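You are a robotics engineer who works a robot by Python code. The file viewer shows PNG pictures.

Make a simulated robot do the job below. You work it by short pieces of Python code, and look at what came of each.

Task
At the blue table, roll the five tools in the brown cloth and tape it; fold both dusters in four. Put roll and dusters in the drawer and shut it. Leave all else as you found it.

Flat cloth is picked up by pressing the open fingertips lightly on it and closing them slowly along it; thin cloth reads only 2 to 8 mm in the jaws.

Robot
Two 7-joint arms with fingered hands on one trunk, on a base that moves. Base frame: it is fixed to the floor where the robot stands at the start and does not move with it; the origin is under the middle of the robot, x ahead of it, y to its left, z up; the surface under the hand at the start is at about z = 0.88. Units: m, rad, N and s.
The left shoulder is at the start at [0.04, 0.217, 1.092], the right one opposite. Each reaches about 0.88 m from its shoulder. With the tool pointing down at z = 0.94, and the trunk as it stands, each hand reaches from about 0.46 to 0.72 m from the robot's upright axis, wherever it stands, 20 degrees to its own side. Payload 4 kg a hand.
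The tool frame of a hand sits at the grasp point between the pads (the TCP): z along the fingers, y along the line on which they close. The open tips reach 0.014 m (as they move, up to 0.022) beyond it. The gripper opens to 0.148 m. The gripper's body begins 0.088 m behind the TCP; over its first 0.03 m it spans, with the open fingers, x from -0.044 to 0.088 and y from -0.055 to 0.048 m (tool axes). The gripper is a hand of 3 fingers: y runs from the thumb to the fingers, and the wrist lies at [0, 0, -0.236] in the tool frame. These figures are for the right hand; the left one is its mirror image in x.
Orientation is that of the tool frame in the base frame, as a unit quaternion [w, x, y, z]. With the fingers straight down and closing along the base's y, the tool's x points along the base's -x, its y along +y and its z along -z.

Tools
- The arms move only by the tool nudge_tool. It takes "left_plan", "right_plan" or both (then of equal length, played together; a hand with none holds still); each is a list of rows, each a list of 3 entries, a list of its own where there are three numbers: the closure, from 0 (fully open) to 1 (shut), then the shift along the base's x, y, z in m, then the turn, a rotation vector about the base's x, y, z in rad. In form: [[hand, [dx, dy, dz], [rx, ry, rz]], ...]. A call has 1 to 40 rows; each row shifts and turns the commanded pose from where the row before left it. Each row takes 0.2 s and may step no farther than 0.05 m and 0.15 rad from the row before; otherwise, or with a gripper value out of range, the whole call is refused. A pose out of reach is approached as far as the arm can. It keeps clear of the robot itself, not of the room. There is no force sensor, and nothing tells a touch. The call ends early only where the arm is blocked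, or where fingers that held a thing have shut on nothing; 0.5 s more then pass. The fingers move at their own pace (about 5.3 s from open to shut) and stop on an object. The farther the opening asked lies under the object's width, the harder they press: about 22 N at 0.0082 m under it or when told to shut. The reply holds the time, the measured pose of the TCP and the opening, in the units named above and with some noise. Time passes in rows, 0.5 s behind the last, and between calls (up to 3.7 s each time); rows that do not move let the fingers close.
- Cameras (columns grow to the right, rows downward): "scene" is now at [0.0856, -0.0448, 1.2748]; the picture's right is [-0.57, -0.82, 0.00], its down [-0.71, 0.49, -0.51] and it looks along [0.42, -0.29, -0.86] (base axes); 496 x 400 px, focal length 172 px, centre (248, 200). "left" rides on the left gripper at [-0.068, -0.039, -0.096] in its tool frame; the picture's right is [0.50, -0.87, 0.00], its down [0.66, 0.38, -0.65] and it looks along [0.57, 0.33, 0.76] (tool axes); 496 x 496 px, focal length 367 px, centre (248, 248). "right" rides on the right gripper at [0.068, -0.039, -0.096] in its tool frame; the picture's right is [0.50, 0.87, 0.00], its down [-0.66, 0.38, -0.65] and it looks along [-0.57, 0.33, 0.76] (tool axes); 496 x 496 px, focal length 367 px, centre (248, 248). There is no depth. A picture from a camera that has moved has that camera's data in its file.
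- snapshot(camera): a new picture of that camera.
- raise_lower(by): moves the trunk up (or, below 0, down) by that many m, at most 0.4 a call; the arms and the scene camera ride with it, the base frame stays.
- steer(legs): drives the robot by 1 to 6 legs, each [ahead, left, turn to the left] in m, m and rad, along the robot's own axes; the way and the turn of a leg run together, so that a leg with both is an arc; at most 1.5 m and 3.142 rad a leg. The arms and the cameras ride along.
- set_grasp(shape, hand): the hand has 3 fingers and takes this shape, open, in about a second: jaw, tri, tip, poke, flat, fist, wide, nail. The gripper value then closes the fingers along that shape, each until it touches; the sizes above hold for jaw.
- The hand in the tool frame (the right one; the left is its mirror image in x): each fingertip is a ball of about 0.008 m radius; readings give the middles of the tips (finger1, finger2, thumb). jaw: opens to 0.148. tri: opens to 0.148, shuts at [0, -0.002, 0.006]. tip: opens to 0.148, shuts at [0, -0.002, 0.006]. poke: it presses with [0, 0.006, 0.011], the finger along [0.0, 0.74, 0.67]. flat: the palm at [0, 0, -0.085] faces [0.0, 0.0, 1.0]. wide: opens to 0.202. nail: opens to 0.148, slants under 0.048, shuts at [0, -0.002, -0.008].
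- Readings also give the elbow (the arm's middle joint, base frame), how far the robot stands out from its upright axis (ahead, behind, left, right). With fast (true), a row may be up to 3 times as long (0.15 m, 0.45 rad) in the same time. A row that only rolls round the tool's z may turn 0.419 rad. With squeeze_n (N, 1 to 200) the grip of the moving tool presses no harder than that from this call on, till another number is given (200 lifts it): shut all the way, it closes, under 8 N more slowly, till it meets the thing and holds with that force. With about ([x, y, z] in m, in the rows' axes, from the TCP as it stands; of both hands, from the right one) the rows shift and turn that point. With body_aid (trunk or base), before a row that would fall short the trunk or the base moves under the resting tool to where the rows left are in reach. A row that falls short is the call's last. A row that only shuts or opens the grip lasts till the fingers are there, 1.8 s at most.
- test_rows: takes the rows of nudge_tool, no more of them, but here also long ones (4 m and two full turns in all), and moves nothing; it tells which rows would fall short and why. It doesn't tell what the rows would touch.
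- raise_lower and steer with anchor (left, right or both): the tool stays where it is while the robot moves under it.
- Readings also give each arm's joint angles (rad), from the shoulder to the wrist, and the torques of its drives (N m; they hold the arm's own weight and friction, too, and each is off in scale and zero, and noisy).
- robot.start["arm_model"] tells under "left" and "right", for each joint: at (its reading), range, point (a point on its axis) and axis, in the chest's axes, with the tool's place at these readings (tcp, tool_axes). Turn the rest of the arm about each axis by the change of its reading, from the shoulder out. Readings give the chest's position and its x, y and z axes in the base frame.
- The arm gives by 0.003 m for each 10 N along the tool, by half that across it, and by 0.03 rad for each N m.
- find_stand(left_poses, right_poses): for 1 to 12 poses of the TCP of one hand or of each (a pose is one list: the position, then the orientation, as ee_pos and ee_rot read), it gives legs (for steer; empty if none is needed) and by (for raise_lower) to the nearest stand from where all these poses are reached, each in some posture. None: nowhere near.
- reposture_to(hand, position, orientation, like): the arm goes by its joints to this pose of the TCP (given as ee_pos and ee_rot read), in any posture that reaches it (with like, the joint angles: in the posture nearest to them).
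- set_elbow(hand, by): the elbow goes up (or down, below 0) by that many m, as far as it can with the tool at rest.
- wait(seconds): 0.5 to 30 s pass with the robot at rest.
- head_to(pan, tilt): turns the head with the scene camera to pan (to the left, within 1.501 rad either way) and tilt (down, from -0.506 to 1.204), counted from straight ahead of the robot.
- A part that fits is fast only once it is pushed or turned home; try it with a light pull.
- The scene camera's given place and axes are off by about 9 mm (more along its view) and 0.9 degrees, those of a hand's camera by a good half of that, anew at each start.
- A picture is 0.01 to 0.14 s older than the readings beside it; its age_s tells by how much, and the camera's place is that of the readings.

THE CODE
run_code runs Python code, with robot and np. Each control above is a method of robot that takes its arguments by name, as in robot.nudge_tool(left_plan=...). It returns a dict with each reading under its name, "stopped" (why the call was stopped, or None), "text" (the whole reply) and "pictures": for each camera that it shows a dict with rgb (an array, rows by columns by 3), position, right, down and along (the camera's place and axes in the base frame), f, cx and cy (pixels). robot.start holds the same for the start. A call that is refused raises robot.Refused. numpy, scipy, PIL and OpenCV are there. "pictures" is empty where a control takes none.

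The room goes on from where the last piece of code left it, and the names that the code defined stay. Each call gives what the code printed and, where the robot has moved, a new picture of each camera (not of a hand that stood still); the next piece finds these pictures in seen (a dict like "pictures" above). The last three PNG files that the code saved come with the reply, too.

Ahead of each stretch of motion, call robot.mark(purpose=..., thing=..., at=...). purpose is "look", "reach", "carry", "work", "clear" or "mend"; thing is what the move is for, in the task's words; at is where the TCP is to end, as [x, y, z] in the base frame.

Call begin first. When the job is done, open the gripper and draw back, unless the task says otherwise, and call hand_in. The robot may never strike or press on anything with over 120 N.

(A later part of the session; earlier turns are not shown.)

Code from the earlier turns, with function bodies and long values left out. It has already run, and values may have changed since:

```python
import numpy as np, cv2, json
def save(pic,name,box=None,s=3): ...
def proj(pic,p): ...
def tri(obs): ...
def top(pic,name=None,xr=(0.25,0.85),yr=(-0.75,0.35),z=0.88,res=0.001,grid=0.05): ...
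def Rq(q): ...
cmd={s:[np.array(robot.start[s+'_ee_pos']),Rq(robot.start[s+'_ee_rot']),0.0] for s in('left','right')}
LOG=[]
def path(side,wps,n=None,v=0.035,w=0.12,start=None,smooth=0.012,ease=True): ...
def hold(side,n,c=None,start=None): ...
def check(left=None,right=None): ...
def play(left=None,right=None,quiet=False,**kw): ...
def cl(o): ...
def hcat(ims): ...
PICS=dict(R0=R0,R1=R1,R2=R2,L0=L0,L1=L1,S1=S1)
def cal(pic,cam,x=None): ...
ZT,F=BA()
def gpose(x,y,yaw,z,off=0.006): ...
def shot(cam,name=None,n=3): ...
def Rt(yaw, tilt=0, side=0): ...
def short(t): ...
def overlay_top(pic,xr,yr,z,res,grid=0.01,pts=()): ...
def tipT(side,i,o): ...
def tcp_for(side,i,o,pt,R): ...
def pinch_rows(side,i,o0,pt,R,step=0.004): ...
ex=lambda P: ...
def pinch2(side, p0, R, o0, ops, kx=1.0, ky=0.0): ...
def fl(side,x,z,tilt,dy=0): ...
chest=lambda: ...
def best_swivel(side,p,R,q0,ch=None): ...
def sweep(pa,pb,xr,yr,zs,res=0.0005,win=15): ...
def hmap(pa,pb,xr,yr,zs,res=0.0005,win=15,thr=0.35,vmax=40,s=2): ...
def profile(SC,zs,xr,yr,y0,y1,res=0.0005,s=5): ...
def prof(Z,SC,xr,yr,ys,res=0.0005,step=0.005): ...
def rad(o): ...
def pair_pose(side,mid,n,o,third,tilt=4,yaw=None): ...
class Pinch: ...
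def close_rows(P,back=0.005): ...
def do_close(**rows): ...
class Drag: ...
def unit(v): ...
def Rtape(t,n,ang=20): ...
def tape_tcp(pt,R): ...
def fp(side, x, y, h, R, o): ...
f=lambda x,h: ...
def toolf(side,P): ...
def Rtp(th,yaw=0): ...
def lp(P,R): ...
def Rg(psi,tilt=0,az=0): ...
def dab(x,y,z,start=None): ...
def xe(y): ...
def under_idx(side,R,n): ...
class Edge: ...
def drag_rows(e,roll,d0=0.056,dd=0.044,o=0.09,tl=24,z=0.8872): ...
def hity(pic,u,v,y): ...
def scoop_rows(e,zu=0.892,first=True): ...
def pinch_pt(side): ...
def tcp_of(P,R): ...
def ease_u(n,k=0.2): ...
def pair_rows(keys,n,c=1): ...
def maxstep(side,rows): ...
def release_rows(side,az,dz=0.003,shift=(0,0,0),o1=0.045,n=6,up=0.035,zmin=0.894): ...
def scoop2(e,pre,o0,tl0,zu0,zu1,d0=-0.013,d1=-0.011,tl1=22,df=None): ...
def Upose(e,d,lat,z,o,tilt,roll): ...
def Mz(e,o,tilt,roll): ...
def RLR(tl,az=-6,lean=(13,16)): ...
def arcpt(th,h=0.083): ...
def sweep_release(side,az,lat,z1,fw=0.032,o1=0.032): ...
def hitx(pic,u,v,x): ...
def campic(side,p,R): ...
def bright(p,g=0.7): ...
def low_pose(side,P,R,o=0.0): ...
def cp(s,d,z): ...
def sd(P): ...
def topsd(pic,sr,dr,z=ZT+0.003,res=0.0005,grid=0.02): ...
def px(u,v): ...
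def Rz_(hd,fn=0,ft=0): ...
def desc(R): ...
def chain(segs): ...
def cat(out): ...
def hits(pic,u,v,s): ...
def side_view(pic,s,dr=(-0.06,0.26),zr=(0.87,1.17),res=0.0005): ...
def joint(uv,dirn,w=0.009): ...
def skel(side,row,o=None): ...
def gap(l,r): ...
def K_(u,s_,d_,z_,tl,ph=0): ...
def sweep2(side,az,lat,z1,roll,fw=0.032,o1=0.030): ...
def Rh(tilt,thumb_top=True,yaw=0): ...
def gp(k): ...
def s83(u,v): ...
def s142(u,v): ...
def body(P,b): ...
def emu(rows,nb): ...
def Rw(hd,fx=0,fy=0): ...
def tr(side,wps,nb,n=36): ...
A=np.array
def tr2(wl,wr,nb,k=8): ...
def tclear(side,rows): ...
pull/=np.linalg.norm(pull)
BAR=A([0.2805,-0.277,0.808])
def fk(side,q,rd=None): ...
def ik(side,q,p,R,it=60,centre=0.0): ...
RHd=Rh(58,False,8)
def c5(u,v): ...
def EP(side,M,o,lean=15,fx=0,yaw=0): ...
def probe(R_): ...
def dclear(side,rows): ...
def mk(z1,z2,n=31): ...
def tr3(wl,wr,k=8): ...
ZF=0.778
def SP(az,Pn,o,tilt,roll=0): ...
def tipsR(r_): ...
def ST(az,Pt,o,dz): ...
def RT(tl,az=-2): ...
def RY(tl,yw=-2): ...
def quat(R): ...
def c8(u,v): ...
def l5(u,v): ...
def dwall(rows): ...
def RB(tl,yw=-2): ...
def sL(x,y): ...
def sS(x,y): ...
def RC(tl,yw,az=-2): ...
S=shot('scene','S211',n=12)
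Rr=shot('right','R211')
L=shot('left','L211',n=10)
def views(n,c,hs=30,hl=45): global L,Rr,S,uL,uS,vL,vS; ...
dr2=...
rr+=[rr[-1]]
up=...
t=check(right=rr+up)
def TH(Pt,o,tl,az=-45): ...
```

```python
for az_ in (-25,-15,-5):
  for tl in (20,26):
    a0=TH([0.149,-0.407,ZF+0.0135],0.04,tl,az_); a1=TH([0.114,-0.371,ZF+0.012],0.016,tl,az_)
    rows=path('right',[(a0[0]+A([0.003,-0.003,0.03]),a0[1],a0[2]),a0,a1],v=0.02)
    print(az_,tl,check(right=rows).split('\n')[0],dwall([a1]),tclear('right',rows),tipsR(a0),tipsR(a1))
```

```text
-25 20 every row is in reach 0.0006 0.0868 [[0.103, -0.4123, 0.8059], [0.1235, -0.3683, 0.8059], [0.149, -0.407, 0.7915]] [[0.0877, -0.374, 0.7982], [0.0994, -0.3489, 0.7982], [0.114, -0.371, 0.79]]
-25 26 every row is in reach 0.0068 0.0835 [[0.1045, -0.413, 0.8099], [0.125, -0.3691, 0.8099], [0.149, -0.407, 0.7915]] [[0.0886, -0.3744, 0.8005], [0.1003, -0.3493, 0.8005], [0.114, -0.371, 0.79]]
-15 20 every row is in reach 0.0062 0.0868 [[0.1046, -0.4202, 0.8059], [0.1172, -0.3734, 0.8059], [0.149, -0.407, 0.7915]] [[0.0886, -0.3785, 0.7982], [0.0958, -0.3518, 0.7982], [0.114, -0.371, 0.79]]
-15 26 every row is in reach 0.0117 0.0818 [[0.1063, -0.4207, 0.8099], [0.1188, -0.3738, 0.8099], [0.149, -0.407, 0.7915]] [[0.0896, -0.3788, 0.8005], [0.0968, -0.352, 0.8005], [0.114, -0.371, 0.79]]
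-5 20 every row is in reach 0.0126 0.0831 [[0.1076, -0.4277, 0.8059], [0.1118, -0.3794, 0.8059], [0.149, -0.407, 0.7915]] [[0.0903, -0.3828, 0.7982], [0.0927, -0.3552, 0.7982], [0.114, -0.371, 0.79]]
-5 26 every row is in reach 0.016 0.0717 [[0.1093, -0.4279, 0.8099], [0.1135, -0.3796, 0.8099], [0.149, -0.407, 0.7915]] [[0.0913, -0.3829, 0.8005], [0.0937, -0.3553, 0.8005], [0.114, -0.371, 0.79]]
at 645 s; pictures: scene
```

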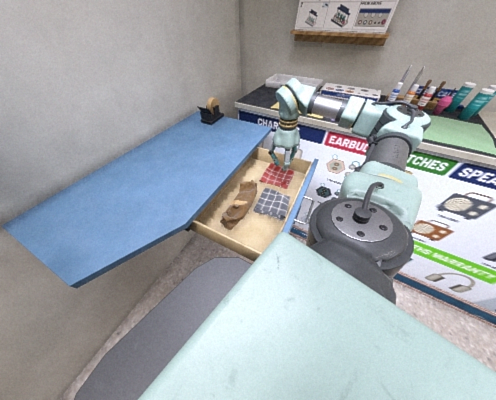

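```python
P0_=A([0.150,-0.406,ZF+0.0128]);P1_=A([0.110,-0.365,ZF+0.0122])
a0=TH(P0_,0.036,26,-15)
rows=path('right',[(a0[0]+A([0.004,-0.004,0.025]),a0[1],a0[2]),a0],v=0.018,w=0.09,smooth=0.006)
for k in range(1,11):
    f=k/10; rows.append(TH(P0_*(1-f)+P1_*f,0.036-0.022*f,26+2*f,-15+3*f))
rows+=[rows[-1]]*2
e=rows[-1]
rows+=path('right',[(e[0]+A([0,0,0.025]),None,None),((0.135,-0.385,0.87),RC(8,-8),cl(0.03))],start=e,v=0.02,w=0.1)
t=check(right=rows);print(len(rows),t,dwall(rows),tclear('right',rows))
if t.startswith('every') and dwall(rows)>0.005:
    robot.mark(purpose='work',thing='red duster (flatten corner)',at=e[0].round(3).tolist())
    r=play(None,rows); views(216,[0.14,-0.42,0.80])
    save(bright(top(Rr,None,(0.05,0.28),(-0.53,-0.30),z=0.785,res=0.0003)),'b.png',s=1)
```

```text
30 every row is in reach
right fingertips at the last pose, as now bent (base frame): [[0.12, -0.403, 0.867], [0.126, -0.364, 0.866], [0.157, -0.388, 0.862]] 0.0107 0.0753
t=651.7 stopped: None | base [-0.0216, 0.2417, -0.272] chest [-0.0179, 0.2395, 1.0912]
  left [0.4588 0.341  0.9997] err mm [-1.2  1.  -0.3] rot [-0.2  0.  -0.1] open 0.0392 q [ 1.73  0.97 -1.31  2.   -1.92  1.99  1.23]
     tips [[0.4352, 0.3533, 0.9895], [0.4591, 0.3125, 1.0015], [0.483, 0.3533, 0.9905]] tau [16.74, -1.41, 4.19, -1.64, 0.11, -0.16, 0.03]
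  right [ 0.1351 -0.3854  0.8711] err mm [ 0.1 -0.4  1.1] rot [-0.1  0.5 -0. ] open 0.0306 q [ 1.35  1.57 -1.3   1.78 -2.34  2.2  -0.69]
     tips [[0.1208, -0.4035, 0.8671], [0.1267, -0.3637, 0.8664], [0.1571, -0.3878, 0.8615]] tau [7.84, 4.37, 8.02, 0.57, -0.04, 0.15, 0.08]
at 652 s; pictures: scene, right, a.png, c.png, b.png
```

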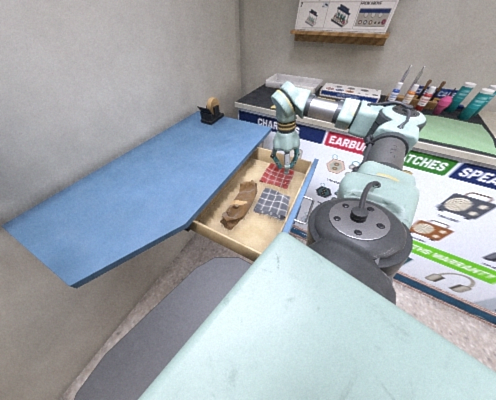

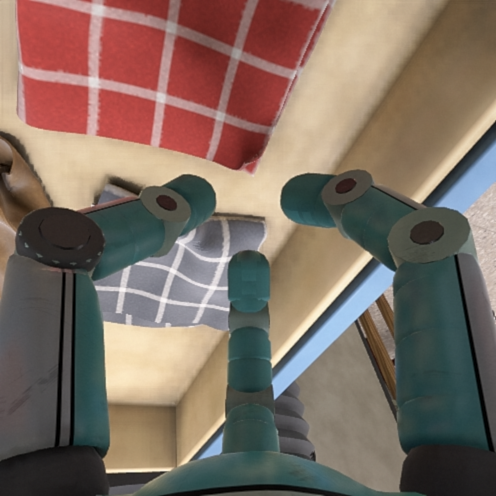

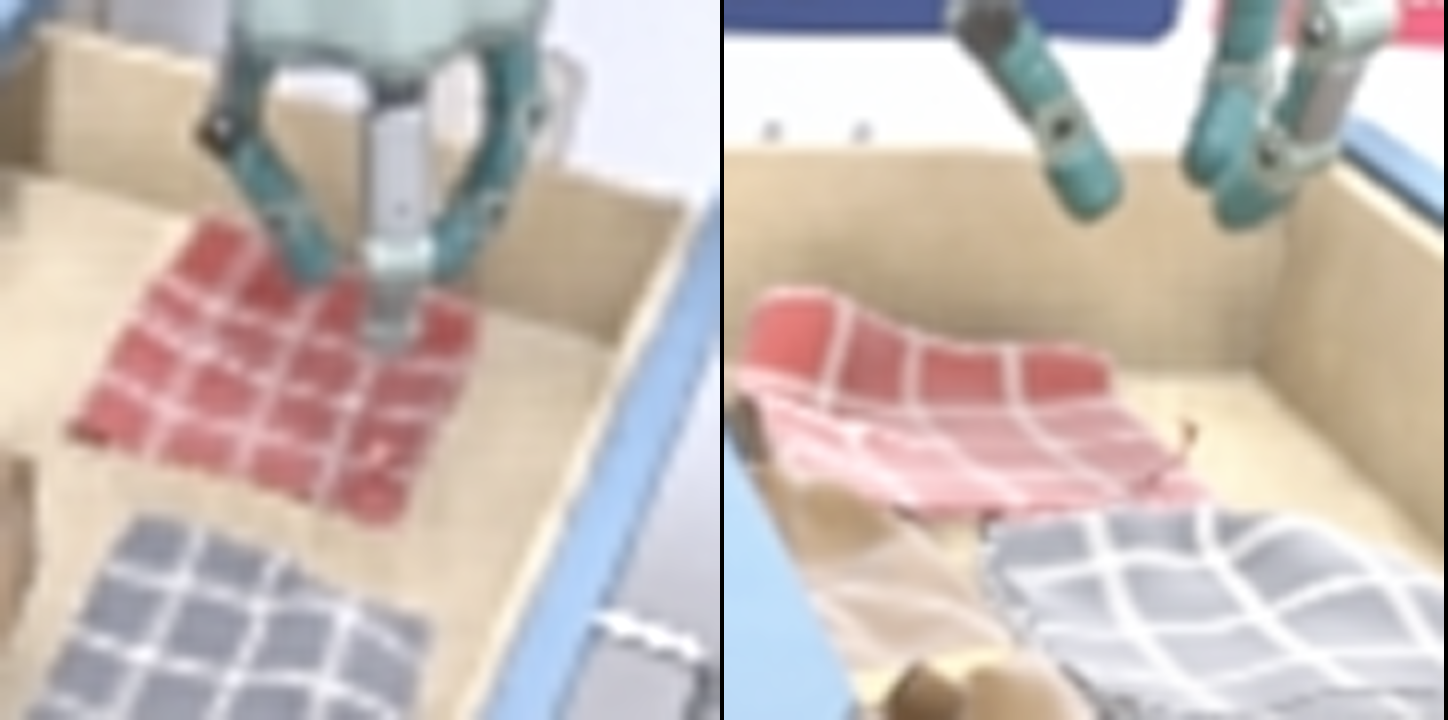

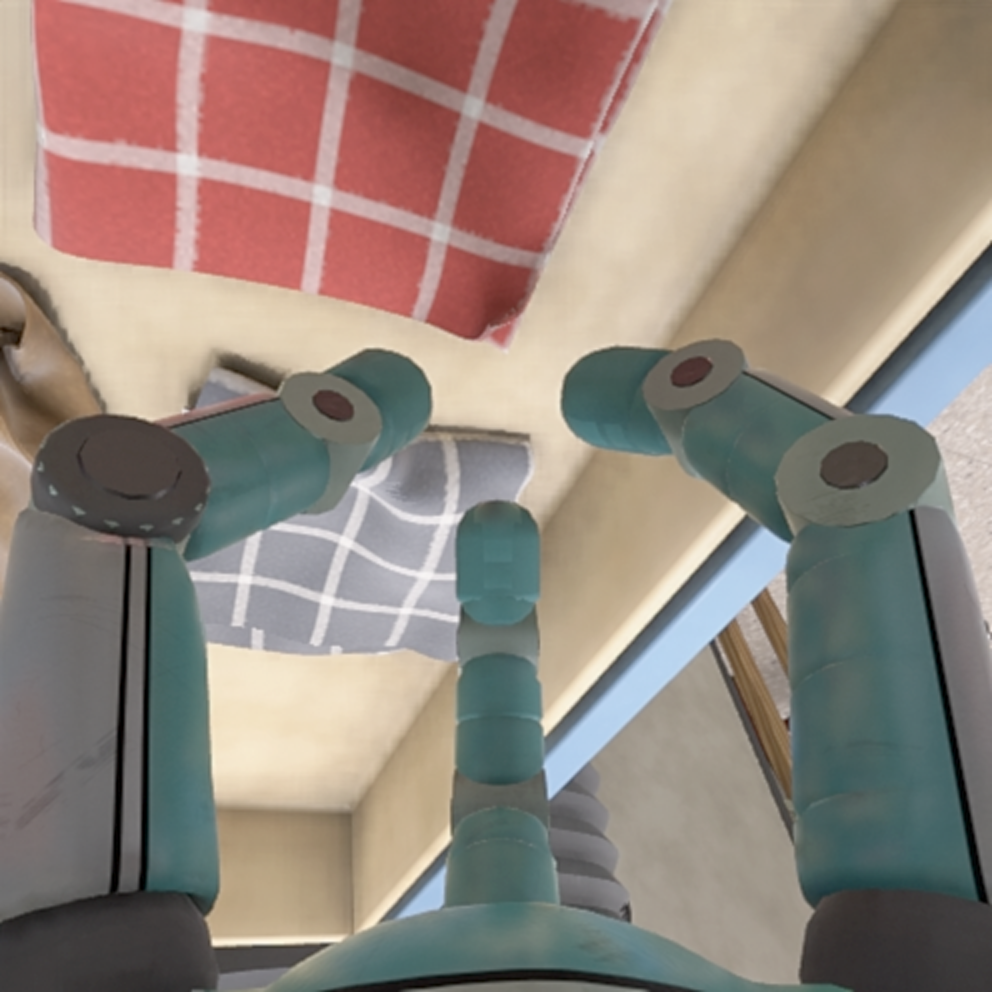

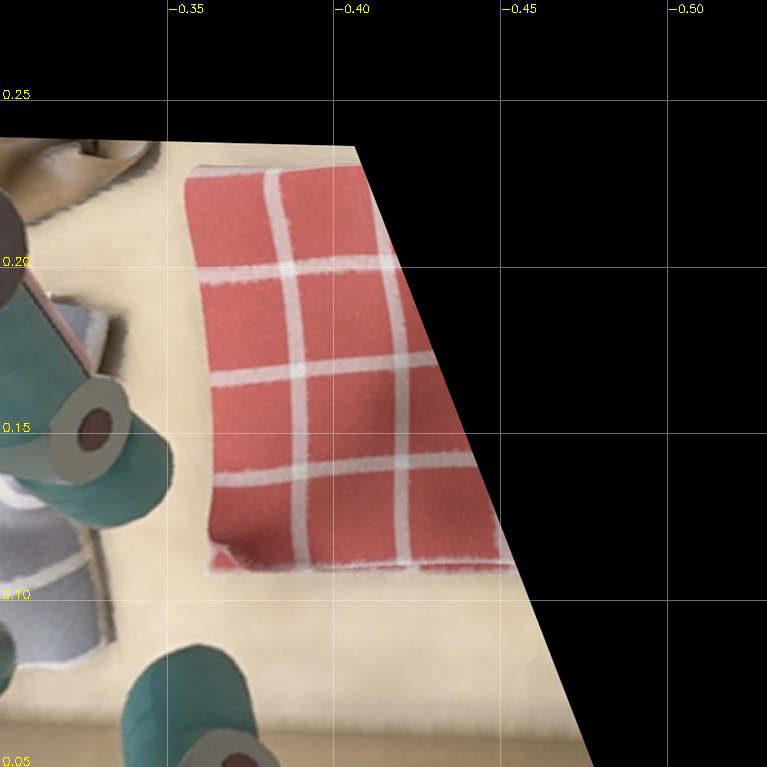

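```python
a,b=gp('R153'),gp('R158')
print('flap corner',tri([(a,313/2,243/2),(b,345/2,292/2)]))
print('ridge',tri([(a,470/2,198/2),(b,440/2,308/2)]))
print('end lip',tri([(a,465/2,100/2),(b,463/2,256/2)]))
print('tape end',tri([(a,543/2,408/2),(b,446/2,463/2)]))
print('left bit',tri([(a,418/2,518/2),(b,325/2,515/2)]))
print('red far right',tri([(L,*sL(790,290)),(S,*sS(215,218))]))
S=shot('scene','S217',n=16)
u,v=proj(S,[0.245,-0.21,0.80]).astype(int)
save(bright(S['rgb'][v-32:v+32,u-32:u+32]),'a.png',s=14)
save(bright(L['rgb'][280:380,70:190][::-1,::-1],0.9),'b.png',s=9)
```

```text
flap corner (array([ 0.2809, -0.3197,  0.8465]), [[-0.6, -0.9], [0.1, 0.6]])
ridge (array([ 0.2399, -0.3434,  0.8647]), [[-0.0, -0.3], [-0.0, 0.2]])
end lip (array([ 0.2457, -0.3395,  0.8134]), [[-0.7, -0.8], [0.2, 0.5]])
tape end (array([ 0.2198, -0.2198,  0.8021]), [[0.4, -0.4], [-0.4, 0.1]])
left bit (array([ 0.2778, -0.1276,  0.7923]), [[0.0, -0.0], [-0.0, -0.0]])
red far right (array([ 0.2163, -0.4708,  0.8057]), [[0.3, 0.5], [0.1, 0.3]])
at 652 s; pictures: a.png, b.png
```

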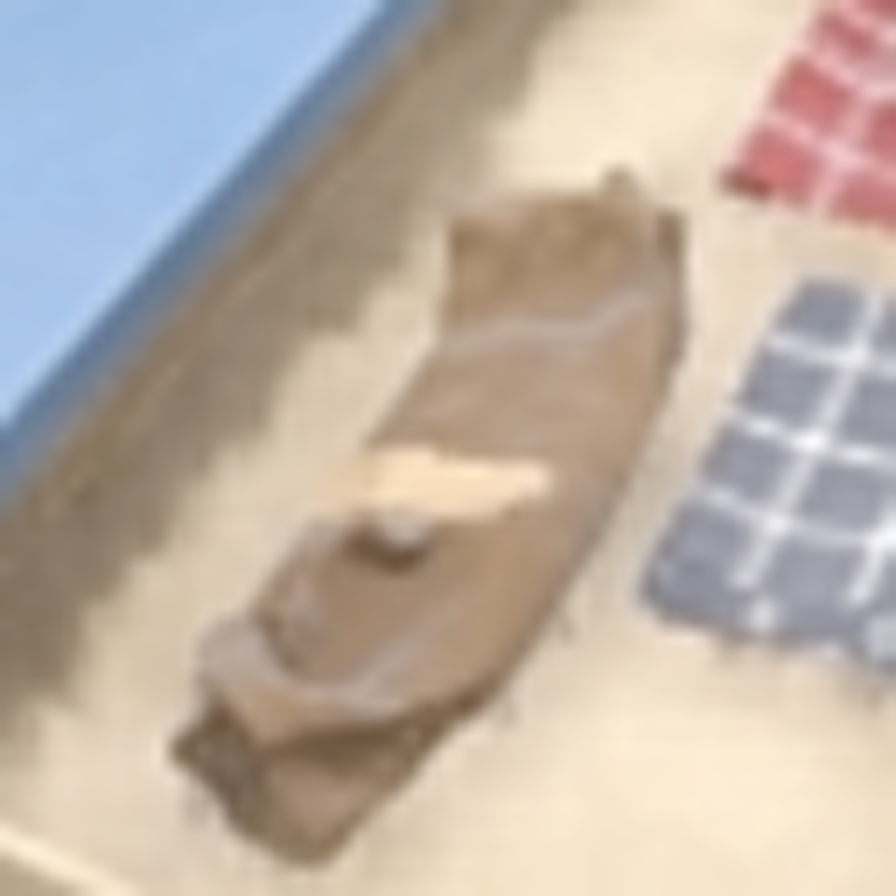

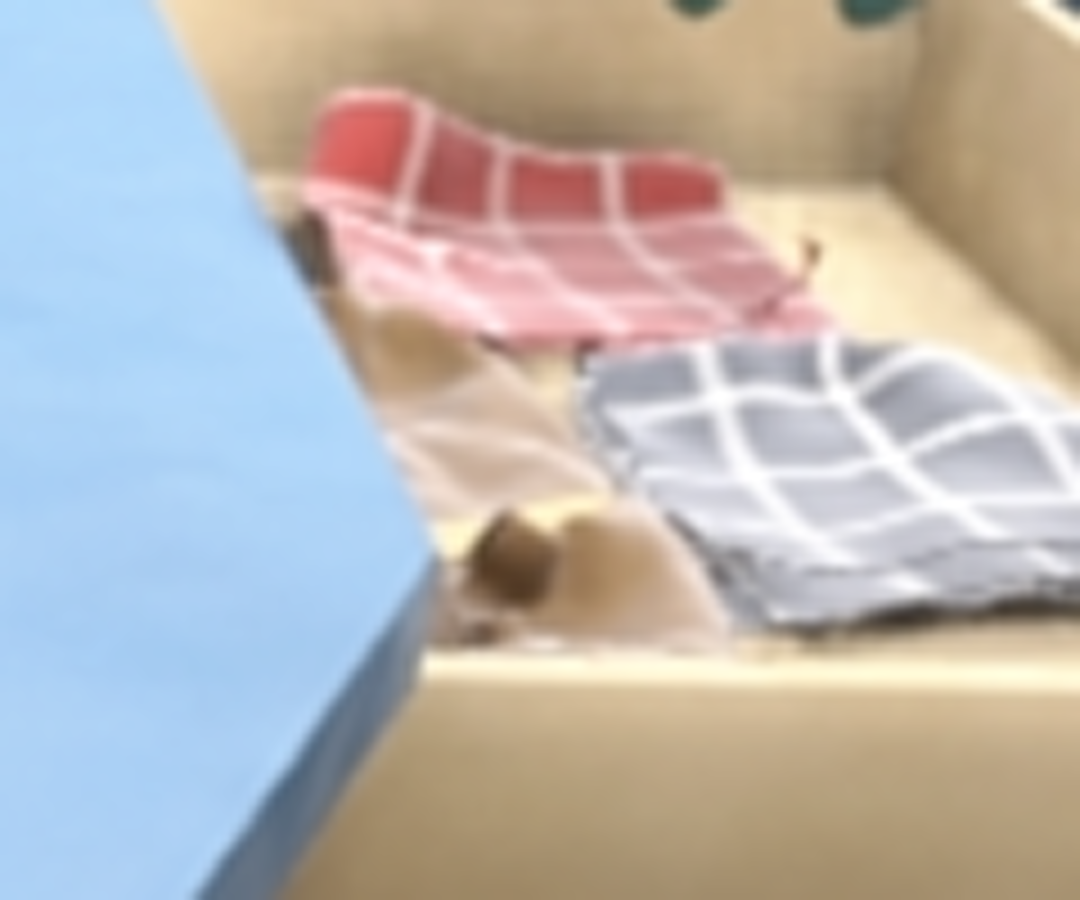

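```python
def s14(x,y): return (u-32+x/14,v-32+y/14)
print('flap corner',tri([(a,313/2,243/2),(b,345/2,292/2),(S,*s14(450,216))]))
print('flap corner',tri([(b,345/2,292/2),(S,*s14(450,216))]))
print('lip',tri([(a,465/2,100/2),(b,463/2,256/2),(S,*s14(620,172))]))
print('tape end',tri([(a,543/2,408/2),(b,446/2,463/2),(S,*s14(555,470))]))
print('tuft',tri([(a,452/2,473/2),(b,362/2,487/2),(S,*s14(395,520))]))
print('L lip',hity(L,190-310/9,380-212/9,-0.33),'L tuft',hity(L,190-510/9,380-510/9,-0.175))
```

```text
flap corner (array([ 0.2931, -0.2917,  0.8036]), [[3.5, -2.3], [1.2, 1.0], [-0.8, -0.4]])
flap corner (array([ 0.2923, -0.2923,  0.8025]), [[2.6, 0.4], [-0.5, -0.3]])
lip (array([ 0.2492, -0.3327,  0.8006]), [[-4.6, 1.0], [-1.4, -0.0], [0.8, 0.3]])
tape end (array([ 0.2198, -0.218 ,  0.8003]), [[0.3, -0.5], [-0.3, 0.2], [-0.0, -0.0]])
tuft (array([ 0.2547, -0.181 ,  0.8053]), [[2.7, -0.2], [3.3, -0.0], [-1.5, -0.7]])
L lip [ 0.2609 -0.33    0.8177] L tuft [ 0.2525 -0.175   0.8094]
at 652 s; pictures: none, as the robot has not moved
```

```python
print(BAR,pull,RHd.round(2))
for r_ in LOG:
    if 470<r_['clock']<505: print(round(r_['clock'],1),r_['right_ee_pos'],r_['right_opening'],np.round(r_['right_joint angles'],2),r_['robot x, y, heading'])
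def hclear(rows,travel):
    """clearance to handle and panel, drawer out by travel"""
    m=9
    for r_ in rows:
        P,rs=skel('right',r_); c=BAR+travel*pull
        lo=c+A([-0.006,-0.062,-0.006]);hi=c+A([0.036,0.062,0.006])
        m=min(m,(np.linalg.norm(np.maximum(0,np.maximum(lo-P,P-hi)),axis=1)-rs).min())
    return round(m,4)
for tt in (True,False):
  for tl in (55,65):
    R_=Rh(tl,tt,0)
    s0=A([0.008,-0.378,0.803]); s1=A([0.303,-0.387,0.803])
    rows=path('right',[((0.06,-0.385,0.905),Rh(25,tt,0),1),((-0.005,-0.38,0.875),Rh(tl-8,tt,0),1),((-0.005,-0.378,0.81),R_,1),(s0,R_,1),(s1,R_,1)],v=0.03)
    print(tt,tl,check(right=rows).split('\n')[0][:200],tclear('right',rows[-1:]),hclear(rows[-1:],0),tipsR(rows[-1]))
```

```text
[ 0.2805 -0.277   0.808 ] [-0.9996  0.03    0.    ] [[-0.14  0.52  0.84]
 [ 0.99  0.07  0.12]
 [-0.    0.85 -0.53]]
471.8 [0.5706, -0.0213, 0.9642] 0.0302 [ 1.73  0.14 -1.6   0.98 -1.75  1.53  1.41] [-0.0226, 0.2424, -0.468]
474.1 [0.5698, -0.0232, 0.9636] 0.0302 [ 1.74  0.47 -1.61  1.28 -1.8   1.51  1.6 ] [-0.0216, 0.2417, -0.272]
475.6 [0.5697, -0.0231, 0.9636] 0.0302 [ 1.74  0.47 -1.61  1.28 -1.8   1.51  1.6 ] [-0.0216, 0.2417, -0.272]
482.4 [0.2418, -0.2745, 0.8369] 0.0418 [ 2.36  2.22 -2.5   2.28 -2.26  0.69  2.96] [-0.0216, 0.2417, -0.272]
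483.9 [0.2418, -0.2744, 0.837] 0.0418 [ 2.36  2.22 -2.5   2.28 -2.26  0.69  2.97] [-0.0216, 0.2417, -0.272]
485.4 [0.2417, -0.2744, 0.8369] 0.0418 [ 2.36  2.22 -2.5   2.28 -2.26  0.69  2.97] [-0.0216, 0.2417, -0.272]
490.2 [0.2888, -0.2736, 0.8056] 0.0065 [ 2.94  2.54 -2.55  2.09 -2.33  1.44  2.23] [-0.0216, 0.2417, -0.273]
490.2 [0.2888, -0.2736, 0.8056] 0.0065 [ 2.94  2.54 -2.55  2.09 -2.33  1.44  2.23] [-0.0216, 0.2417, -0.273]
495.1 [0.1173, -0.2691, 0.804] 0.0 [ 2.08  2.46 -2.22  2.17 -1.57  0.88  2.01] [-0.0216, 0.2417, -0.272]
496.9 [0.0624, -0.2677, 0.804] 0.0 [ 1.85  2.51 -2.14  2.15 -1.26  0.82  1.73] [-0.0216, 0.2417, -0.272]
498.1 [0.0374, -0.2667, 0.804] 0.0 [ 1.75  2.52 -2.14  2.12 -1.1   0.8   1.56] [-0.0216, 0.2417, -0.272]
499.2 [0.013, -0.266, 0.8041] 0.0 [ 1.67  2.54 -2.14  2.09 -0.96  0.81  1.39] [-0.0216, 0.2417, -0.272]
499.2 [0.013, -0.266, 0.8041] 0.0 [ 1.67  2.54 -2.14  2.09 -0.96  0.81  1.39] [-0.0216, 0.2417, -0.272]
500.4 [0.0048, -0.2657, 0.8038] 0.0 [ 1.62  2.53 -2.16  2.07 -0.85  0.8   1.28] [-0.0214, 0.2416, -0.272]
500.4 [0.0048, -0.2657, 0.8038] 0.0 [ 1.62  2.53 -2.16  2.07 -0.85  0.8   1.28] [-0.0214, 0.2416, -0.272]
True 55 every row is in reach -0.0042 0.0095 [[0.3056, -0.3939, 0.7963], [0.3056, -0.3801, 0.7963], [0.3125, -0.387, 0.8061]]
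True 65 every row is in reach 0.0031 0.0096 [[0.3067, -0.3939, 0.7968], [0.3067, -0.3801, 0.7968], [0.3118, -0.387, 0.8077]]
False 55 every row is in reach 0.0102 0.0171 [[0.3102, -0.3801, 0.8028], [0.3102, -0.3939, 0.8028], [0.3033, -0.387, 0.793]]
False 65 every row is in reach 0.0166 0.0152 [[0.3101, -0.3801, 0.8041], [0.3101, -0.3939, 0.8041], [0.3051, -0.387, 0.7932]]
at 652 s; pictures: scene
```

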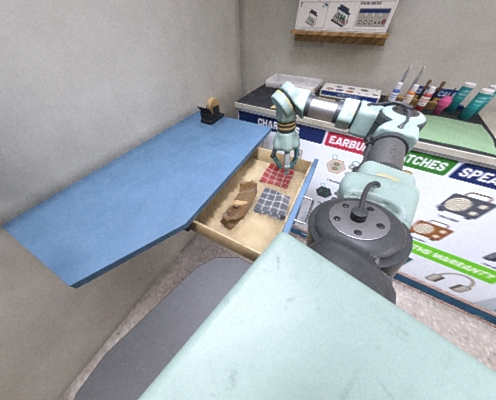

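```python
Rp=Rh(72,True,-2)
s0=A([0.004,-0.381,0.795]); s1=A([0.288,-0.3895,0.795])
app=path('right',[((0.085,-0.385,0.90),Rh(12,True,-4),1),((0.005,-0.383,0.895),Rh(40,True,-2),1),((-0.018,-0.381,0.83),Rh(64,True,-2),1),((-0.012,-0.3805,0.797),Rp,1),(s0,Rp,1)],v=0.028,w=0.11,smooth=0.01)
psh=path('right',[(s1,Rp,1)],start=app[-1],v=0.016)
t=check(right=app+psh);print(len(app),len(psh),t,dwall(app),hclear(app,0.28),tclear('right',psh+[(s1+A([0.015,0,0]),Rp,1)]),hclear([(s1+A([0.01,0,0]),Rp,1)],0))
print([ (dwall([x])) for x in app])
```

```text
18 24 every row is in reach
right fingertips at the last pose, as now bent (base frame): [[0.29, -0.409, 0.783], [0.291, -0.37, 0.783], [0.301, -0.39, 0.816]] 0.0158 0.0227 0.0127 0.0156
[np.float64(0.0551), np.float64(0.0508), np.float64(0.0445), np.float64(0.0386), np.float64(0.0369), np.float64(0.0346), np.float64(0.0331), np.float64(0.032), np.float64(0.0329), np.float64(0.0374), np.float64(0.0335), np.float64(0.0284), np.float64(0.0299), np.float64(0.0351), np.float64(0.034), np.float64(0.0275), np.float64(0.0191), np.float64(0.0158)]
at 652 s; pictures: scene
```

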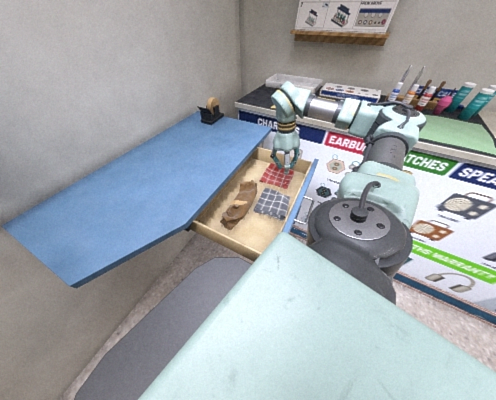

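```python
robot.mark(purpose='reach',thing='drawer',at=s0.round(3).tolist())
r=play(None,app,squeeze_n=30)
if not r['stopped']:
    robot.mark(purpose='work',thing='drawer (shut)',at=[0.298,-0.39,0.795])
    r=play(None,psh)
S=shot('scene','S218',n=6);Rr=shot('right','R218')
save(bright(S),'a.png',box=(160,100,340,280),s=5);save(bright(Rr),'c.png',s=2)
```

```text
t=655.7 stopped: None | base [-0.0216, 0.2417, -0.273] chest [-0.0195, 0.2403, 1.0913]
  left [0.4587 0.3413 0.9998] err mm [-1.3  1.3 -0.2] rot [-0.1 -0.  -0. ] open 0.0392 q [ 1.73  0.97 -1.31  1.99 -1.92  1.99  1.22]
     tips [[0.4351, 0.3536, 0.9896], [0.459, 0.3128, 1.0015], [0.4829, 0.3537, 0.9907]] tau [16.82, -0.51, 4.04, -2.02, 0.12, -0.15, -0.05]
  right [ 0.0039 -0.3804  0.7958] err mm [-0.1  0.6  0.8] rot [ 0.   0.2 -0.1] open 0.0 q [ 2.02  2.53 -2.15  1.64 -0.9   1.08 -1.95]
     tips [[0.0093, -0.3874, 0.7908], [0.0096, -0.3748, 0.791], [0.0124, -0.3803, 0.8018]] tau [-7.47, -6.0, 7.59, 3.76, 0.95, 0.22, 0.05]
t=661.0 stopped: None | base [-0.0216, 0.2416, -0.273] chest [-0.0188, 0.24, 1.0909]
  left [0.4585 0.3413 0.9998] err mm [-1.5  1.3 -0.2] rot [-0.1 -0.  -0. ] open 0.0392 q [ 1.73  0.97 -1.31  2.   -1.92  1.99  1.23]
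     tips [[0.4349, 0.3536, 0.9896], [0.4588, 0.3128, 1.0015], [0.4827, 0.3537, 0.9907]] tau [17.65, -0.98, 4.5, -2.47, 0.18, -0.12, -0.17]
  right [ 0.2864 -0.3889  0.7958] err mm [-1.6  0.6  0.8] rot [-0.1  0.2 -0.2] open 0.0014 q [ 2.86  2.43 -2.55  1.72 -1.81  0.91 -1.07]
     tips [[0.2908, -0.3965, 0.79], [0.291, -0.3828, 0.7901], [0.2943, -0.389, 0.8011]] tau [5.41, -12.43, 5.24, 7.82, 0.93, -0.19, 0.04]
at 661 s; pictures: scene, right, a.png, c.png
```

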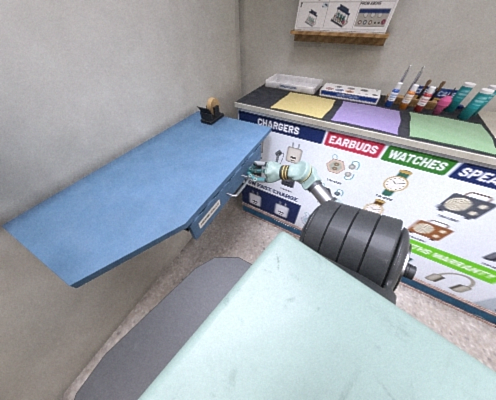

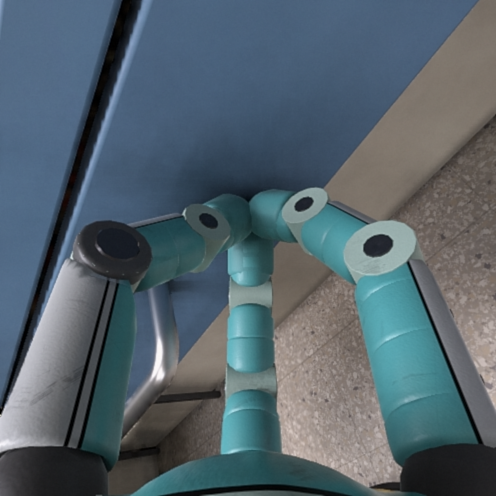

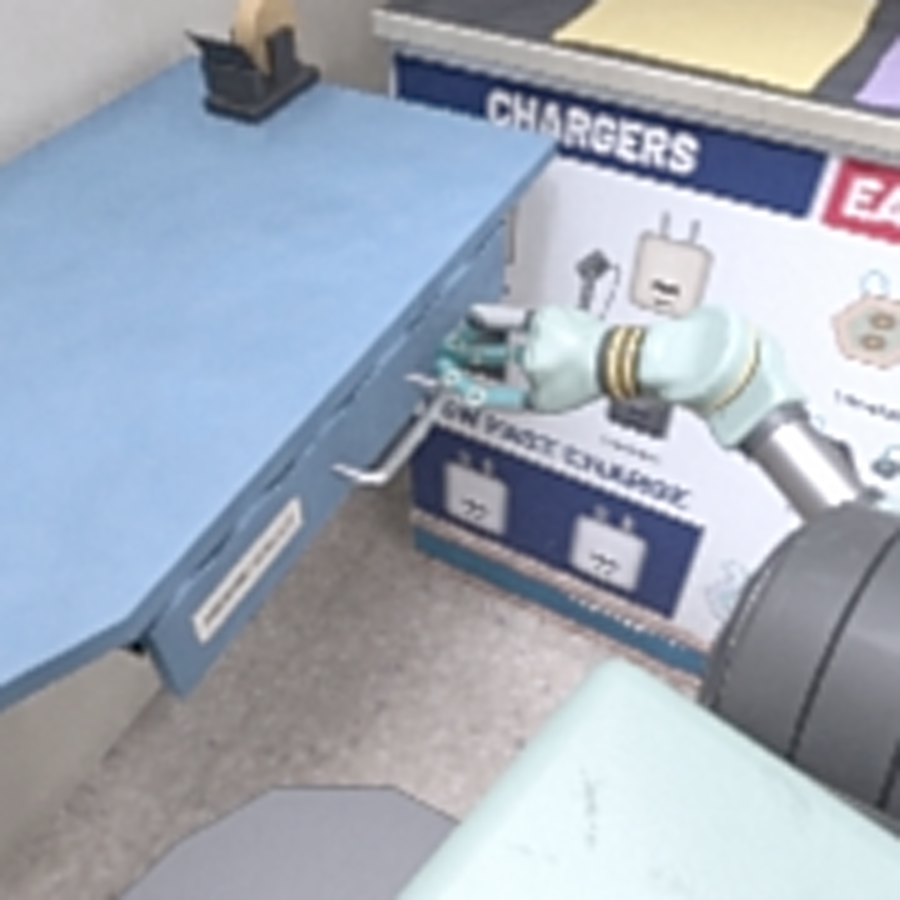

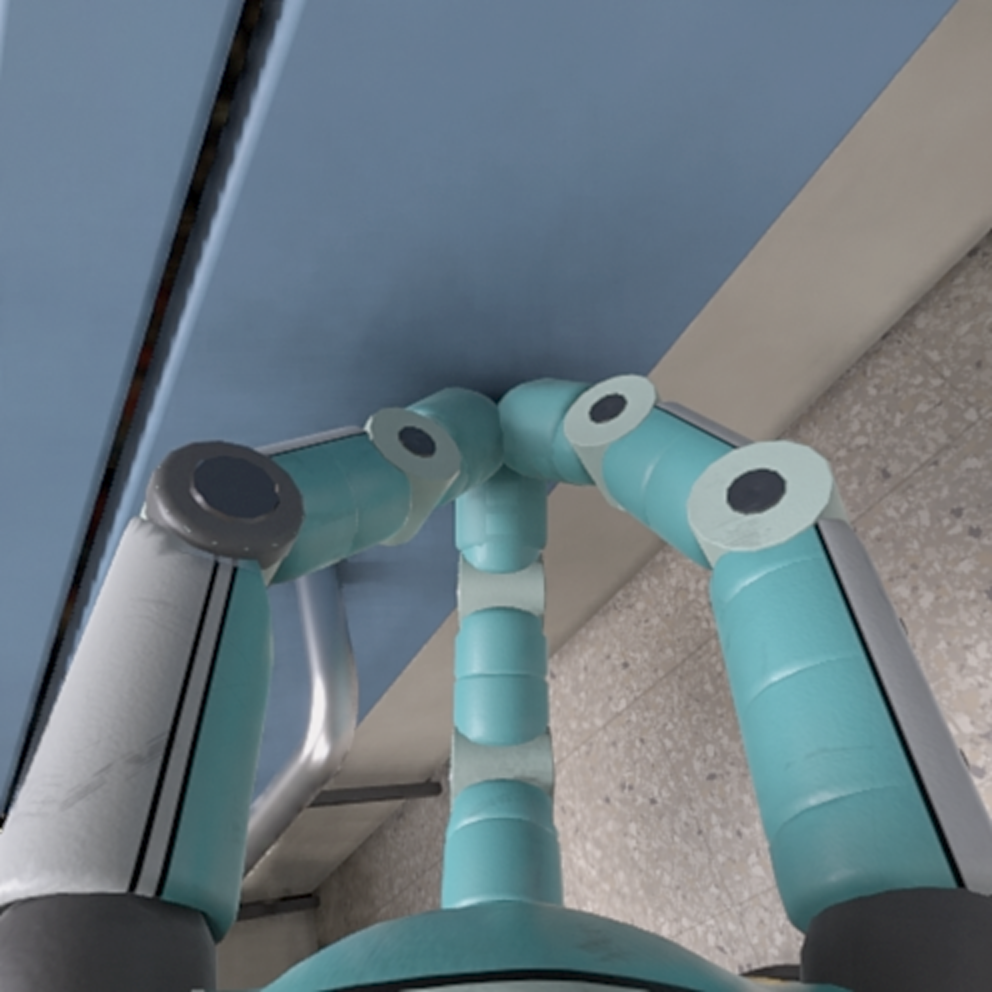

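```python
pd=-A(pull)
print(check(right=path('right',[(s1+0.02*pd,Rp,1)],v=0.005)))
for d in (0.009,0.0125,0.016,0.0195):
    r=play(None,path('right',[(s1+d*pd,Rp,1)],n=2,ease=False),quiet=True)
    p=A(r['right_ee_pos']);R_=Rq(r['right_ee_rot']);tips=A(r['right_fingertips'])@R_.T+p
    lag=(cmd['right'][0]-p)@pd
    print(d,p,'lag',round(lag*1000,1),tips[:,0].round(4),r['right_opening'],r['right_joint torques'],r['stopped'])
    if r['stopped'] or lag>0.0035: break
S=shot('scene','S219',n=6);Rr=shot('right','R219')
save(bright(S),'a.png',box=(160,100,340,280),s=5);save(bright(Rr),'c.png',s=2)
```

```text
right hand would fall short: row 6 (row 6: joint 1, 3 at its end (1 is at the shoulder); short by 0.003 m and 0.0 rad; another posture of the arm reaches the last pose; with body_aid the robot looks for a place from which the rows are in reach)
right fingertips at the last pose, as now bent (base frame): [[0.313, -0.396, 0.79], [0.313, -0.383, 0.79], [0.315, -0.389, 0.801]]
0.009 [ 0.2958 -0.3889  0.7958] lag 1.2 [0.2995 0.3    0.3021] 0.0032 [5.31, -12.89, 5.03, 7.54, 0.99, -0.18, -0.01] None
0.0125 [ 0.2975 -0.3896  0.7962] lag 3.0 [0.301  0.3015 0.3028] 0.0004 [7.3, -12.24, 4.16, 8.39, 1.23, -0.34, -0.01] None
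0.016 [ 0.2973 -0.3896  0.7961] lag 6.7 [0.3013 0.3013 0.3021] 0.0014 [9.02, -12.19, 2.9, 8.47, 1.46, -0.69, -0.04] None
at 664 s; pictures: scene, right, a.png, c.png
```

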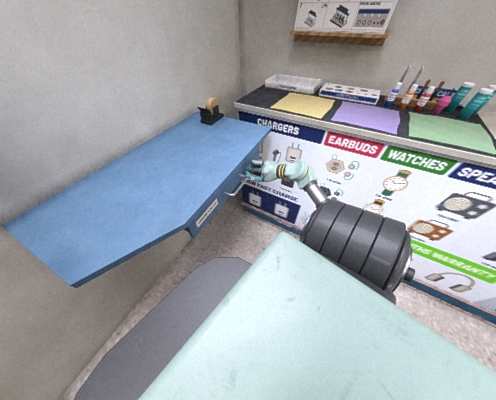

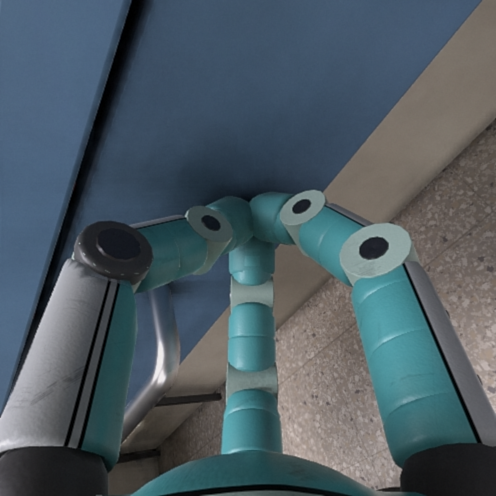

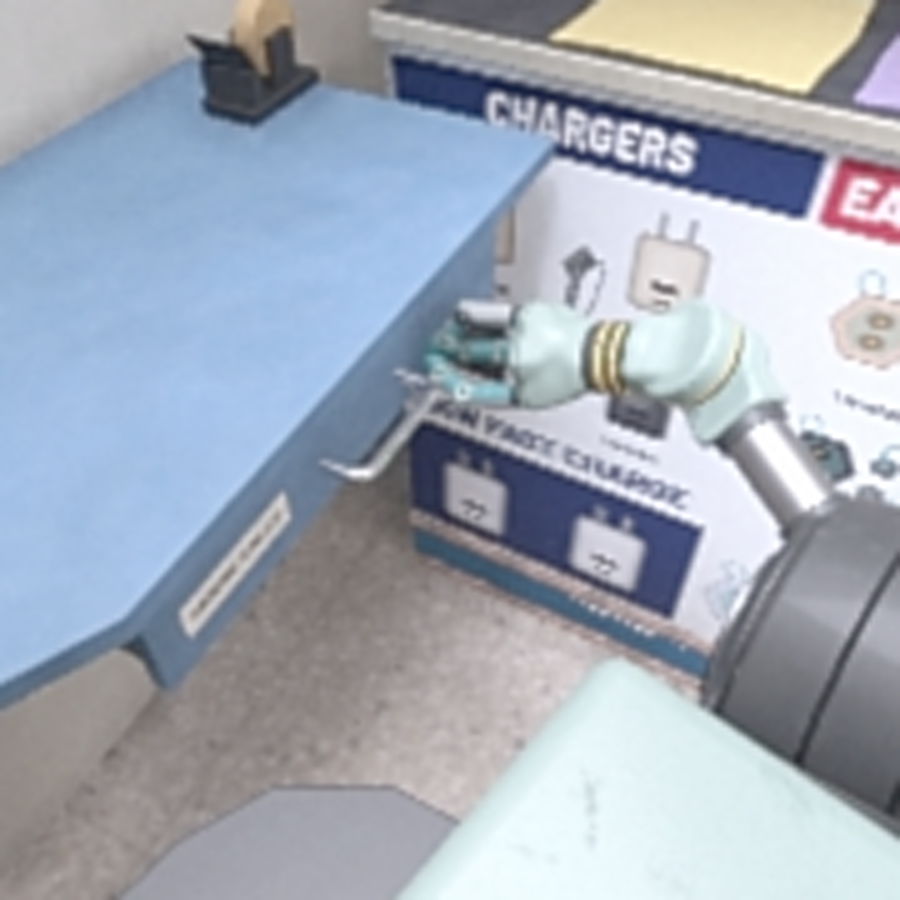

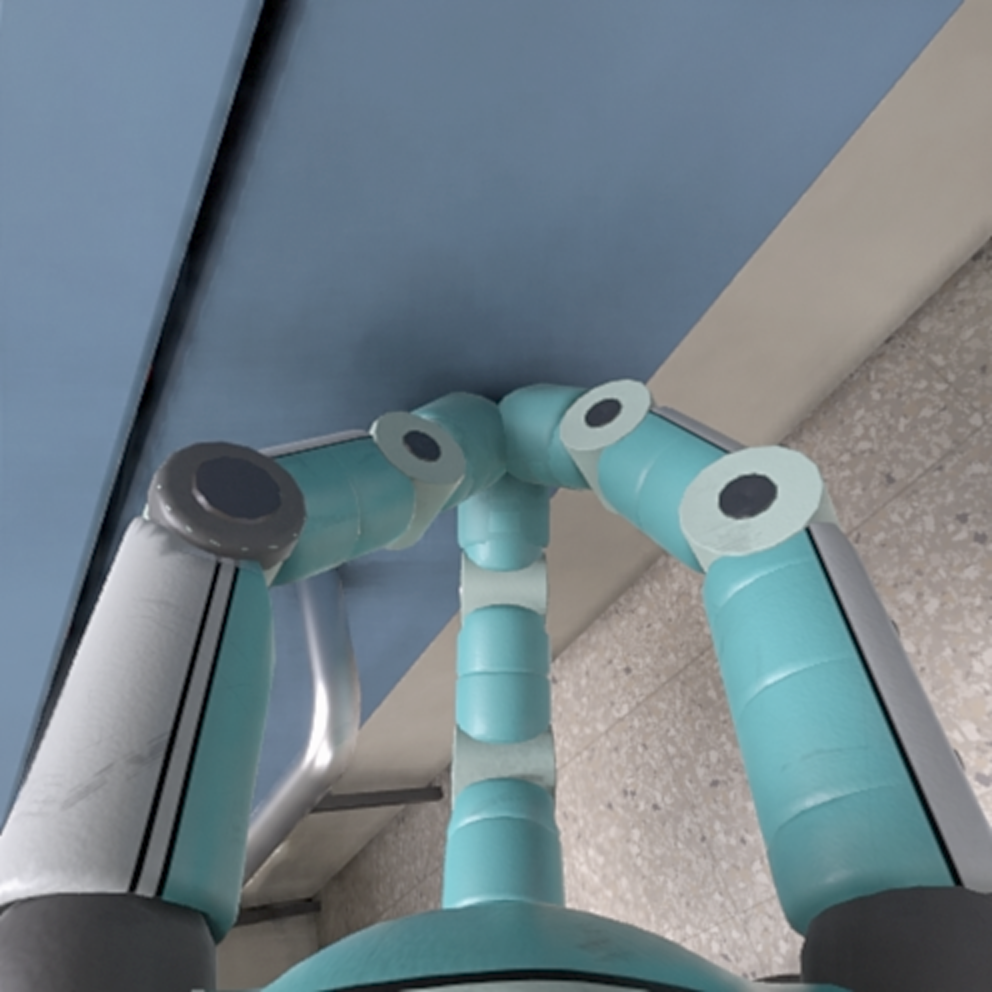

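```python
rows=path('right',[((0.255,-0.388,0.797),Rp,1),((0.18,-0.39,0.83),Rh(60,True,-2),0.0),((0.14,-0.40,0.93),Rh(35,True,-2),0.0)],v=0.025,w=0.1,smooth=0.01)
lrows=hold('left',len(rows),0.0)
t=check(left=lrows,right=rows);print(len(rows),t,tclear('right',rows[2:]),hclear(rows[2:],0),tclear('left',lrows))
if t.startswith('every'):
    robot.mark(purpose='clear',thing='drawer',at=[0.14,-0.40,0.93])
    r=play(lrows+lrows[:4],rows+[rows[-1]]*4,squeeze_n=200)
    S=shot('scene','S220',n=12)
    for k in ('S142','S143','S144'): print(k,np.round(PICS[k]['position'],3),np.round(PICS[k]['along'],2))
    def face(p):
        ys=np.arange(0.05,-0.6,-0.0007); zs=np.arange(0.90,0.74,-0.0007); Y,Z=np.meshgrid(ys,zs)
        P=np.stack([0.2805+0.03*(Y+0.277),Y,Z],-1); uv=proj(p,P).astype(np.float32)
        im=np.ascontiguousarray(bright(cv2.remap(p['rgb'],uv[...,0]-0.5,uv[...,1]-0.5,cv2.INTER_CUBIC)))
        r_=int((0.90-0.808)/0.0007); im[r_,::8]=[255,0,0]
        return im
    save(np.vstack([face(gp('S142')),face(gp('S143')),face(S)]),'a.png',s=1); save(bright(S),'b.png',s=2)
```

```text
14 every row is in reach
left fingertips at the last pose, as now bent (base frame): [[0.435, 0.354, 0.99], [0.459, 0.314, 1.001], [0.483, 0.354, 0.99]]
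right fingertips at the last pose, as now bent (base frame): [[0.14, -0.405, 0.924], [0.14, -0.394, 0.923], [0.147, -0.4, 0.931]] 0.0127 0.0287 0.0962
t=668.1 stopped: None | base [-0.0216, 0.2417, -0.272] chest [-0.0187, 0.2397, 1.0919]
  left [0.4587 0.3411 0.9998] err mm [-1.3  1.1 -0.2] rot [-0.1 -0.  -0. ] open 0.1472 q [ 1.73  0.97 -1.31  2.   -1.92  1.99  1.23]
     tips [[0.3888, 0.3795, 0.9829], [0.4586, 0.2603, 1.0157], [0.5296, 0.379, 0.9837]] tau [16.55, -1.05, 4.65, -1.8, 0.1, -0.08, -0.13]
  right [ 0.1408 -0.3997  0.9309] err mm [0.8 0.3 0.9] rot [ 0.   0.1 -0.3] open 0.1472 q [ 1.98  1.99 -1.67  1.94 -1.92  1.54 -0.72]
     tips [[0.1076, -0.4697, 0.9024], [0.1138, -0.327, 0.903], [0.2115, -0.402, 0.9729]] tau [1.29, -5.94, 7.9, 0.94, 0.29, -0.3, 0.02]
S142 [0.087 0.198 1.302] [ 0.65 -0.25 -0.72]
S143 [0.056 0.166 1.298] [ 0.41 -0.51 -0.75]
S144 [-0.018  0.136  1.321] [-0.16 -0.81 -0.57]
at 668 s; pictures: scene, right, left, a.png, b.png
```

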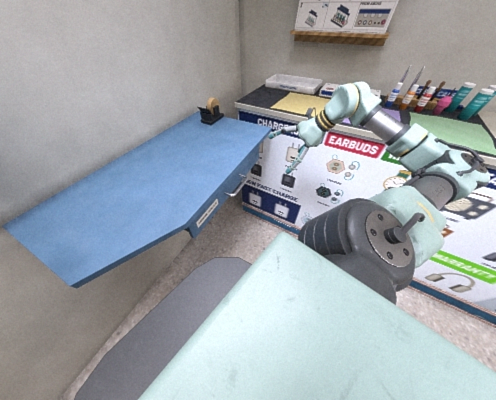

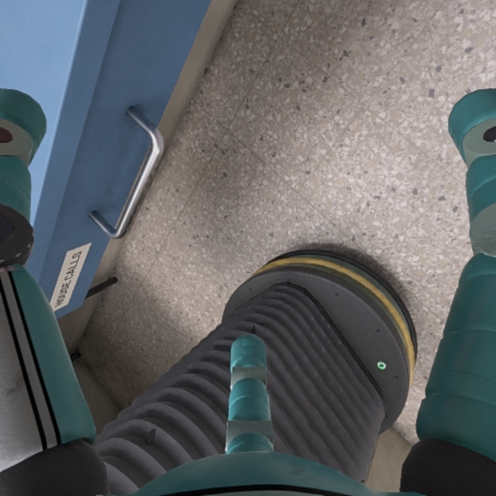

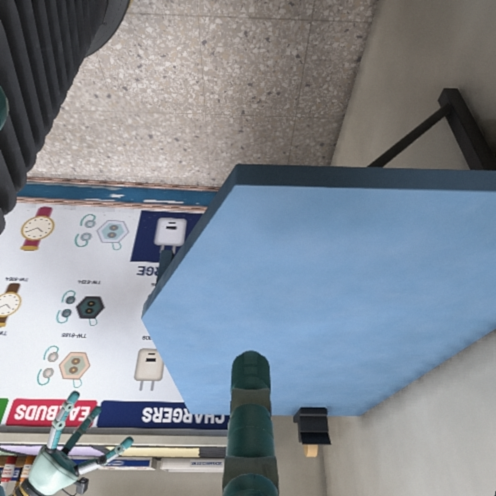

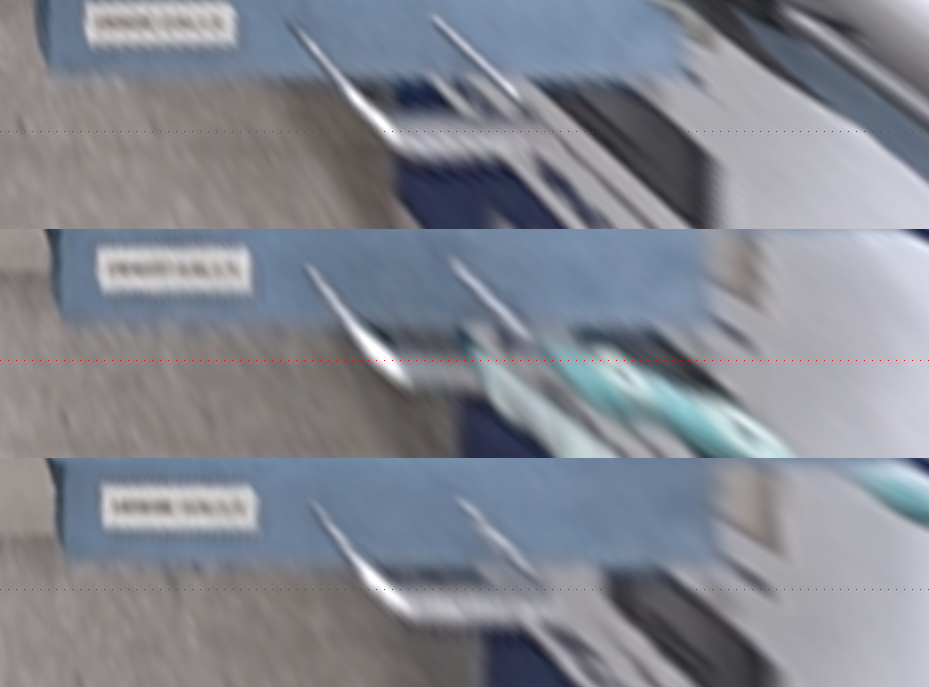

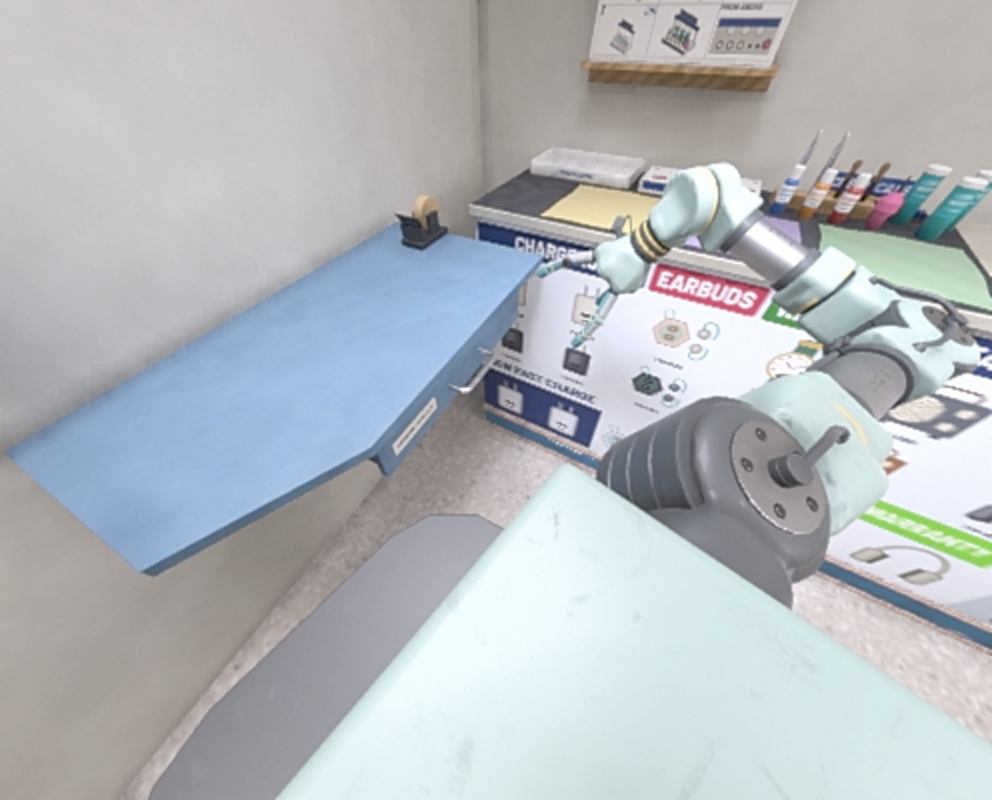

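```python
Rr=shot('right','R220',n=5)
def ov(p,s=2):
    im=cv2.resize(bright(p['rgb']),None,fx=s,fy=s,interpolation=cv2.INTER_CUBIC)
    for y in np.linspace(-0.23,-0.325,6):
        u,v=proj(p,[BAR[0]+0.03*(y+0.277),y,BAR[2]])*s; cv2.circle(im,(int(u),int(v)),3,(255,0,0),-1)
    for y in np.linspace(-0.1,-0.5,9):
        u,v=proj(p,[0.303+0.024*(y+0.35),y,ZT])*s; cv2.circle(im,(int(u),int(v)),3,(255,255,0),-1)
    return im
save(hcat([ov(gp('R143')),ov(Rr)]),'a.png',s=1)
p0=cal(robot.start['pictures']['scene'],'scene')
save(bright(hcat([top(p0,None,(0.4,0.8),(-0.85,-0.45),z=ZT,res=0.0007),top(S,None,(0.4,0.8),(-0.85,-0.45),z=ZT,res=0.0007)])),'b.png',s=1)
save(hcat([bright(p0),bright(S)]),'c.png',s=2)
```

```text
at 668 s; pictures: a.png, b.png, c.png
```

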